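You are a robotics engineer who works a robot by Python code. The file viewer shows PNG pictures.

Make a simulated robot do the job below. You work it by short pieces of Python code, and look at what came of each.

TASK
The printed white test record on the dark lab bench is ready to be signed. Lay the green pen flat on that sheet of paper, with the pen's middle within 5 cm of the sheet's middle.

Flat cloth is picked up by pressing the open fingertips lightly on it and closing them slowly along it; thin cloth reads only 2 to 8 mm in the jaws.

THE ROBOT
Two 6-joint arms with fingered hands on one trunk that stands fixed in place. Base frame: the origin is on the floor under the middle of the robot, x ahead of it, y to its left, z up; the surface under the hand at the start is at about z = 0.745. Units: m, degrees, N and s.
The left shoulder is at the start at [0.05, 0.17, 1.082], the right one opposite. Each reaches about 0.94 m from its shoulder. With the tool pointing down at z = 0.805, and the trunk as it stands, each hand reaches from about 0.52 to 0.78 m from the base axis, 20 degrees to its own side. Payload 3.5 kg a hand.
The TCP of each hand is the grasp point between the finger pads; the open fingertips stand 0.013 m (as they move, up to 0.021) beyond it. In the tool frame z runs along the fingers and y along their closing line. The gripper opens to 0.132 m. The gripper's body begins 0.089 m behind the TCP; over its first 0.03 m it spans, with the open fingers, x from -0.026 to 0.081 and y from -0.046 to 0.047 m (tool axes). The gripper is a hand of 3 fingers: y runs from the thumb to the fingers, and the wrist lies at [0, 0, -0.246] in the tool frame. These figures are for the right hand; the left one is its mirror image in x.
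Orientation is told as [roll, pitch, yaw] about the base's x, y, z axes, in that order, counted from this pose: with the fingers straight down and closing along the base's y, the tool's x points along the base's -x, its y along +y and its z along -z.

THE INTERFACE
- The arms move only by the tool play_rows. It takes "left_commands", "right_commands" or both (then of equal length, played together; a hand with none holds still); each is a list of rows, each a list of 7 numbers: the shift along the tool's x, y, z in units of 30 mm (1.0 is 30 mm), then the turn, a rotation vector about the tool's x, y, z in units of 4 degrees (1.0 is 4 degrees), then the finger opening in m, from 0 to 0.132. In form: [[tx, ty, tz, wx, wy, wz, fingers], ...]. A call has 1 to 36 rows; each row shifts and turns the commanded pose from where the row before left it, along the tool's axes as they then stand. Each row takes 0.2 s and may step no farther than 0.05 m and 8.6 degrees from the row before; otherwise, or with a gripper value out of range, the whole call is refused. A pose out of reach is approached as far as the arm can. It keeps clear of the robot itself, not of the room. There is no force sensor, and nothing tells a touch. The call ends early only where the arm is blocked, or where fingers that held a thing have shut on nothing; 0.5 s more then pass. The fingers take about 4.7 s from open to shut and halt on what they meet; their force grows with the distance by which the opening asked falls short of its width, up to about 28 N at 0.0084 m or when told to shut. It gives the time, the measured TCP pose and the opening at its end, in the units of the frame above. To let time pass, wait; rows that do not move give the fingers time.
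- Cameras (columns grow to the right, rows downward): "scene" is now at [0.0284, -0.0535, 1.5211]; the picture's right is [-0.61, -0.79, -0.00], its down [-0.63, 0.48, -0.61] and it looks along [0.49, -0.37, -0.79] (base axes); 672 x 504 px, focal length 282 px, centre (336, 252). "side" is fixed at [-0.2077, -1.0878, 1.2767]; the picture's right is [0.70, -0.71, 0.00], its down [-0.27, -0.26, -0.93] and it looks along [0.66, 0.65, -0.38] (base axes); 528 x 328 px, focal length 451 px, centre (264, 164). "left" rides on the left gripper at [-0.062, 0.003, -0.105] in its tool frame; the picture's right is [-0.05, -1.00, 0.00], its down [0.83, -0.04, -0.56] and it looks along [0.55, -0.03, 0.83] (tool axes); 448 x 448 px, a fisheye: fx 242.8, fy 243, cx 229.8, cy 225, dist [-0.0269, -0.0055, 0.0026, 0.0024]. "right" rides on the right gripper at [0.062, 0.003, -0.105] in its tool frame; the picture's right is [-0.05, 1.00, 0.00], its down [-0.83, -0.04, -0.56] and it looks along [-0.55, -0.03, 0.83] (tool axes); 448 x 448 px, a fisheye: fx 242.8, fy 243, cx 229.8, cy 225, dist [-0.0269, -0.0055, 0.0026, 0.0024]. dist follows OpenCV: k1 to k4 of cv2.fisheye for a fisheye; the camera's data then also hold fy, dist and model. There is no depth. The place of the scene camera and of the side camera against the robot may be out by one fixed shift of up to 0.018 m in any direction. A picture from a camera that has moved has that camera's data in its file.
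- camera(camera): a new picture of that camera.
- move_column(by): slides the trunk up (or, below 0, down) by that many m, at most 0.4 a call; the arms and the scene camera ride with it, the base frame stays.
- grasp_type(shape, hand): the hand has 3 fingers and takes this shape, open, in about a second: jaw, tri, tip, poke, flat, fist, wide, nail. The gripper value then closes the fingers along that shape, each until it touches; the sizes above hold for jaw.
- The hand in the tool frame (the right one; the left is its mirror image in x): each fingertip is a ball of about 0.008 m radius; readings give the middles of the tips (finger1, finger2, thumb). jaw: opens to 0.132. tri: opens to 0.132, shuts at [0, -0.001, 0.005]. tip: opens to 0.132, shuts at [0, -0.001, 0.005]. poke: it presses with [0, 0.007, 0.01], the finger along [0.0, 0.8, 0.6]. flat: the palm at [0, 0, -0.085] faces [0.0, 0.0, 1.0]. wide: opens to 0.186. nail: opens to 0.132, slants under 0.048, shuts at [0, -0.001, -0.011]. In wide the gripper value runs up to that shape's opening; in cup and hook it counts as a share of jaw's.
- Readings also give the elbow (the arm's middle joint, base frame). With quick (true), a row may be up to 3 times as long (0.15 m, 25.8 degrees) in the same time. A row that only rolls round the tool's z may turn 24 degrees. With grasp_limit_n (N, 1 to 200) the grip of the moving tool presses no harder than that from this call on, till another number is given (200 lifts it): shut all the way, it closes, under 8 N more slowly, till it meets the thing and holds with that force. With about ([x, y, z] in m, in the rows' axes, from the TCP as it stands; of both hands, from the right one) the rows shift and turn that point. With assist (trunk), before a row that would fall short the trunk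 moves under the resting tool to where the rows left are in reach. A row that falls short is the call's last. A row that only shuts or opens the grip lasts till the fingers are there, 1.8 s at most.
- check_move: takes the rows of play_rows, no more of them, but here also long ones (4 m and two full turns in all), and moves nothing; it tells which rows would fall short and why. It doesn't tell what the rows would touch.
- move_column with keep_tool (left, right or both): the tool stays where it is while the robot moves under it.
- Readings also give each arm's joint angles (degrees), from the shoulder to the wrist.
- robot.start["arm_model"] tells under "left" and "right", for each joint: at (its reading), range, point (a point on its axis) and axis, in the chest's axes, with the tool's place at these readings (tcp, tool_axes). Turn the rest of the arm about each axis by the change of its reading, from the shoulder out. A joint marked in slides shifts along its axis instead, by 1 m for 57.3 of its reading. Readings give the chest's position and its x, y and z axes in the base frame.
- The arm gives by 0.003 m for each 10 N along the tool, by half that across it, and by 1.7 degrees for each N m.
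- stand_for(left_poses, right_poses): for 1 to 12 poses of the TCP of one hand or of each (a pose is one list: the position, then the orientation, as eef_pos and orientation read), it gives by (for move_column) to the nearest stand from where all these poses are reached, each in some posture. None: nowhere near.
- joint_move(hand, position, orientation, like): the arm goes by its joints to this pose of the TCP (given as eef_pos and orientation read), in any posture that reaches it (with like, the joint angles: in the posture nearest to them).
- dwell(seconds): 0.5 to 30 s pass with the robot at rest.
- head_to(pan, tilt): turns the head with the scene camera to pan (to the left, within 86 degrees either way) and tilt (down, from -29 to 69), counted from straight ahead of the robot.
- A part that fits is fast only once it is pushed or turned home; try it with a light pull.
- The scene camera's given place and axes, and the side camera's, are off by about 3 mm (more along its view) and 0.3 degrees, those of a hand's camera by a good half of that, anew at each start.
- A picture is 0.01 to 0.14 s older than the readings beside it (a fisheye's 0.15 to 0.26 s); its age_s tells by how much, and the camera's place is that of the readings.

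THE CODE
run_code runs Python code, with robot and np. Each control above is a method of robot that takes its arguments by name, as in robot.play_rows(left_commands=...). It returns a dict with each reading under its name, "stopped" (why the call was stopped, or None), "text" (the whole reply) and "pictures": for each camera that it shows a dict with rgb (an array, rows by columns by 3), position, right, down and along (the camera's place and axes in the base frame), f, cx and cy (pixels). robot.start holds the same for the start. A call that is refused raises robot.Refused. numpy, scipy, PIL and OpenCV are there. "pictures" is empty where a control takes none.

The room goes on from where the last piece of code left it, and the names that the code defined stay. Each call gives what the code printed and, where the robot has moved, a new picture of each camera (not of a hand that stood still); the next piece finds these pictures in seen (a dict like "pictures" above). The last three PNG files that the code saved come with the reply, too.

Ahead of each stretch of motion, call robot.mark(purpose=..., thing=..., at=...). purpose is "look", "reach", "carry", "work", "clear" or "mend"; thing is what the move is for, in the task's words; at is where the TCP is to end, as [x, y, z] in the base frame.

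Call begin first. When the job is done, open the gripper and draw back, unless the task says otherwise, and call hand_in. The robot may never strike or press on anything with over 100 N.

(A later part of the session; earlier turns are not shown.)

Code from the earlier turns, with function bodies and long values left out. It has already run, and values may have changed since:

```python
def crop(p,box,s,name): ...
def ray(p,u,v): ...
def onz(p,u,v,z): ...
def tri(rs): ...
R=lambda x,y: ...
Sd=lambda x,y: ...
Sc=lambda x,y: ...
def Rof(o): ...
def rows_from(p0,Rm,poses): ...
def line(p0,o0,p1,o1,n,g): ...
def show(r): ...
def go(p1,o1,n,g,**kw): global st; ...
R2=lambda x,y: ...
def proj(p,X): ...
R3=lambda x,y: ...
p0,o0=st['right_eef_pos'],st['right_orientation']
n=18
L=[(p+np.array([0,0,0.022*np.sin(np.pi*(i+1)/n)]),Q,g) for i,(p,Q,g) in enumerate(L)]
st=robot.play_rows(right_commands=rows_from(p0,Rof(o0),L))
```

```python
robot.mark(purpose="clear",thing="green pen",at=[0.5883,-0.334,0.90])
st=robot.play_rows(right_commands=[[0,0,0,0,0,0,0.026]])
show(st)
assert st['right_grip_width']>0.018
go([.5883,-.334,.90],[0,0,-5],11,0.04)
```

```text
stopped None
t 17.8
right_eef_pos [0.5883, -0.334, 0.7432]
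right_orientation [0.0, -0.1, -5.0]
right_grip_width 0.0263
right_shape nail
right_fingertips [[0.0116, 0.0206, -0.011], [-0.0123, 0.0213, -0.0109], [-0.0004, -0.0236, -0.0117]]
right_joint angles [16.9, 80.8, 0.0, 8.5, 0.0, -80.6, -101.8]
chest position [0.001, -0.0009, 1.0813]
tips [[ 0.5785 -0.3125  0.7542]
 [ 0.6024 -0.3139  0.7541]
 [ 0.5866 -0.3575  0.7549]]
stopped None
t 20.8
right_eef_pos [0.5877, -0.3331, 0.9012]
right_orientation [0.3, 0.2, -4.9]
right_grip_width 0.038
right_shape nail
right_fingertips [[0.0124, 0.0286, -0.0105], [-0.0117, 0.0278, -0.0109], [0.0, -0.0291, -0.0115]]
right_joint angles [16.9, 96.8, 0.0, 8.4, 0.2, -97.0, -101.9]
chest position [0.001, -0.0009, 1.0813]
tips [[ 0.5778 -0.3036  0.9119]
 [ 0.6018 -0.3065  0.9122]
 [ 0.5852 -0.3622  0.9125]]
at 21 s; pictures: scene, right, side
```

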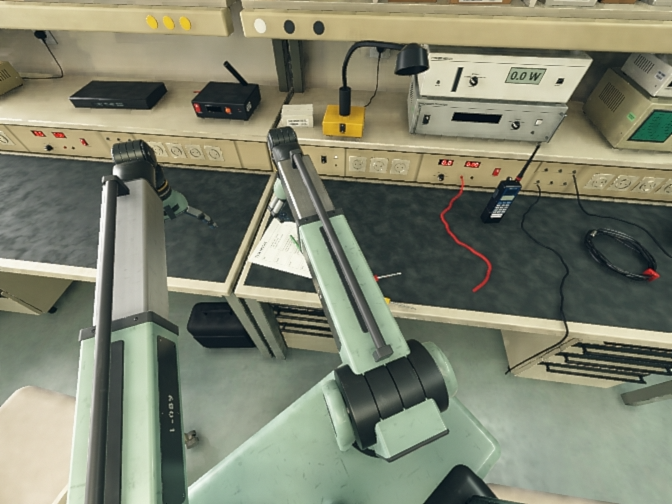

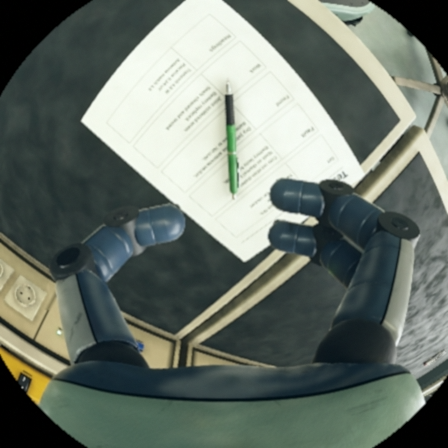

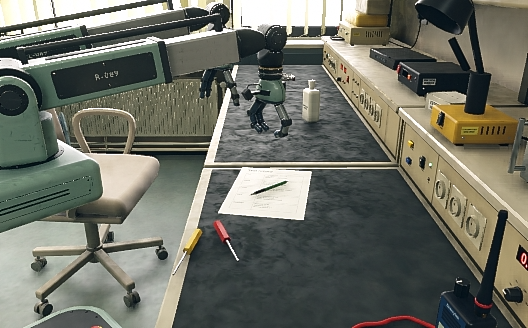

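```python
import time; time.sleep(2)
pr=robot.camera(camera='right')['pictures']['right']; ps=robot.camera(camera='side')['pictures']['side']
a=onz(pr,228,79,.7505);b=onz(pr,234,198,.7505)
print(a,b,(a+b)/2,np.linalg.norm(a-b),'offset',np.linalg.norm((a+b)[:2]/2-[.5887,-.3345]))
print('corners',onz(pr,81,120,.745),onz(pr,244,262,.745))
crop(ps,(200,150,380,270),6,'b.png'); crop(pr,(60,0,400,290),3,'a.png')
```

```text
[ 0.5213 -0.3251  0.7505] [ 0.6575 -0.3373  0.7505] [ 0.5894 -0.3312  0.7505] 0.13672004423742837 offset 0.003351324429040791
corners [ 0.5235 -0.5038  0.745 ] [ 0.7646 -0.3366  0.745 ]
at 21 s; pictures: b.png, a.png
```

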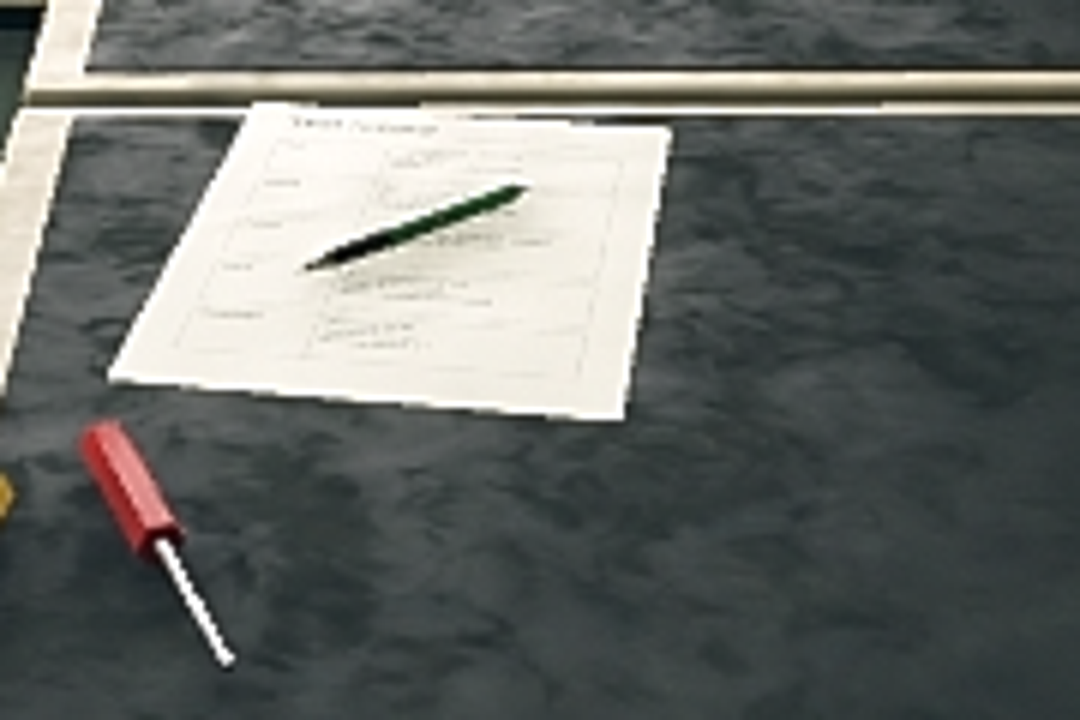

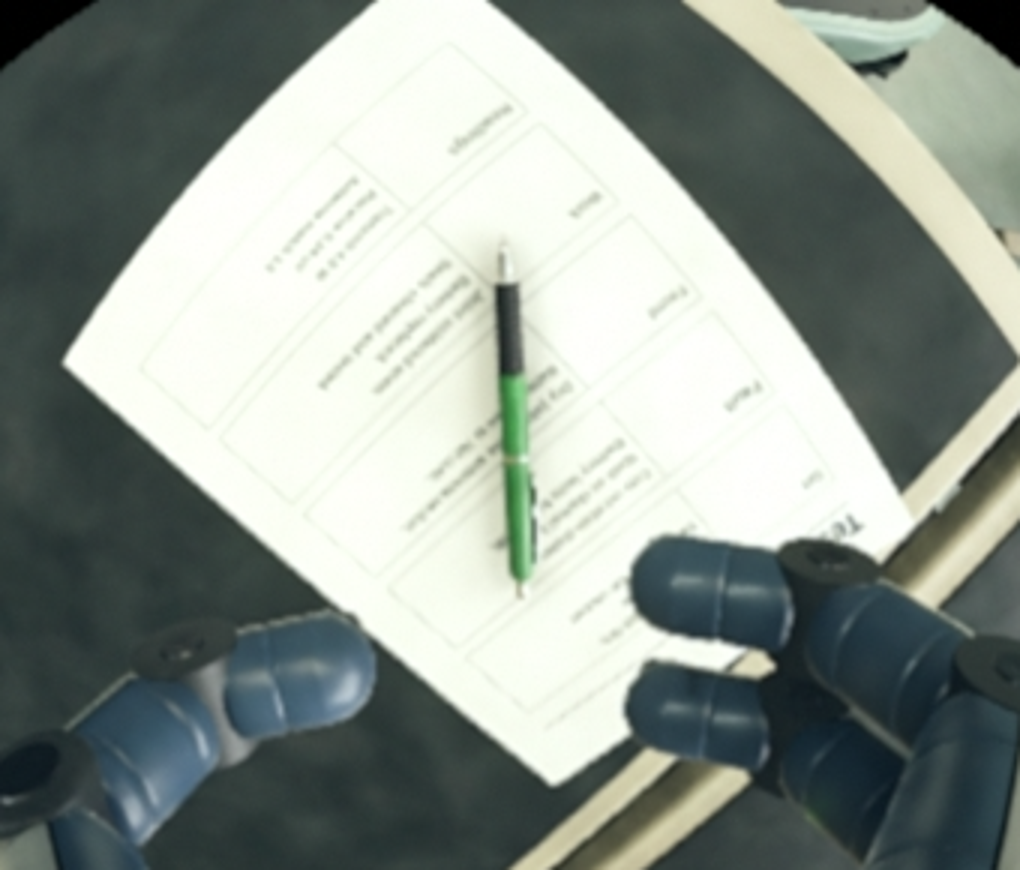

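Request:
hand_in()

```text
Handed in.
```

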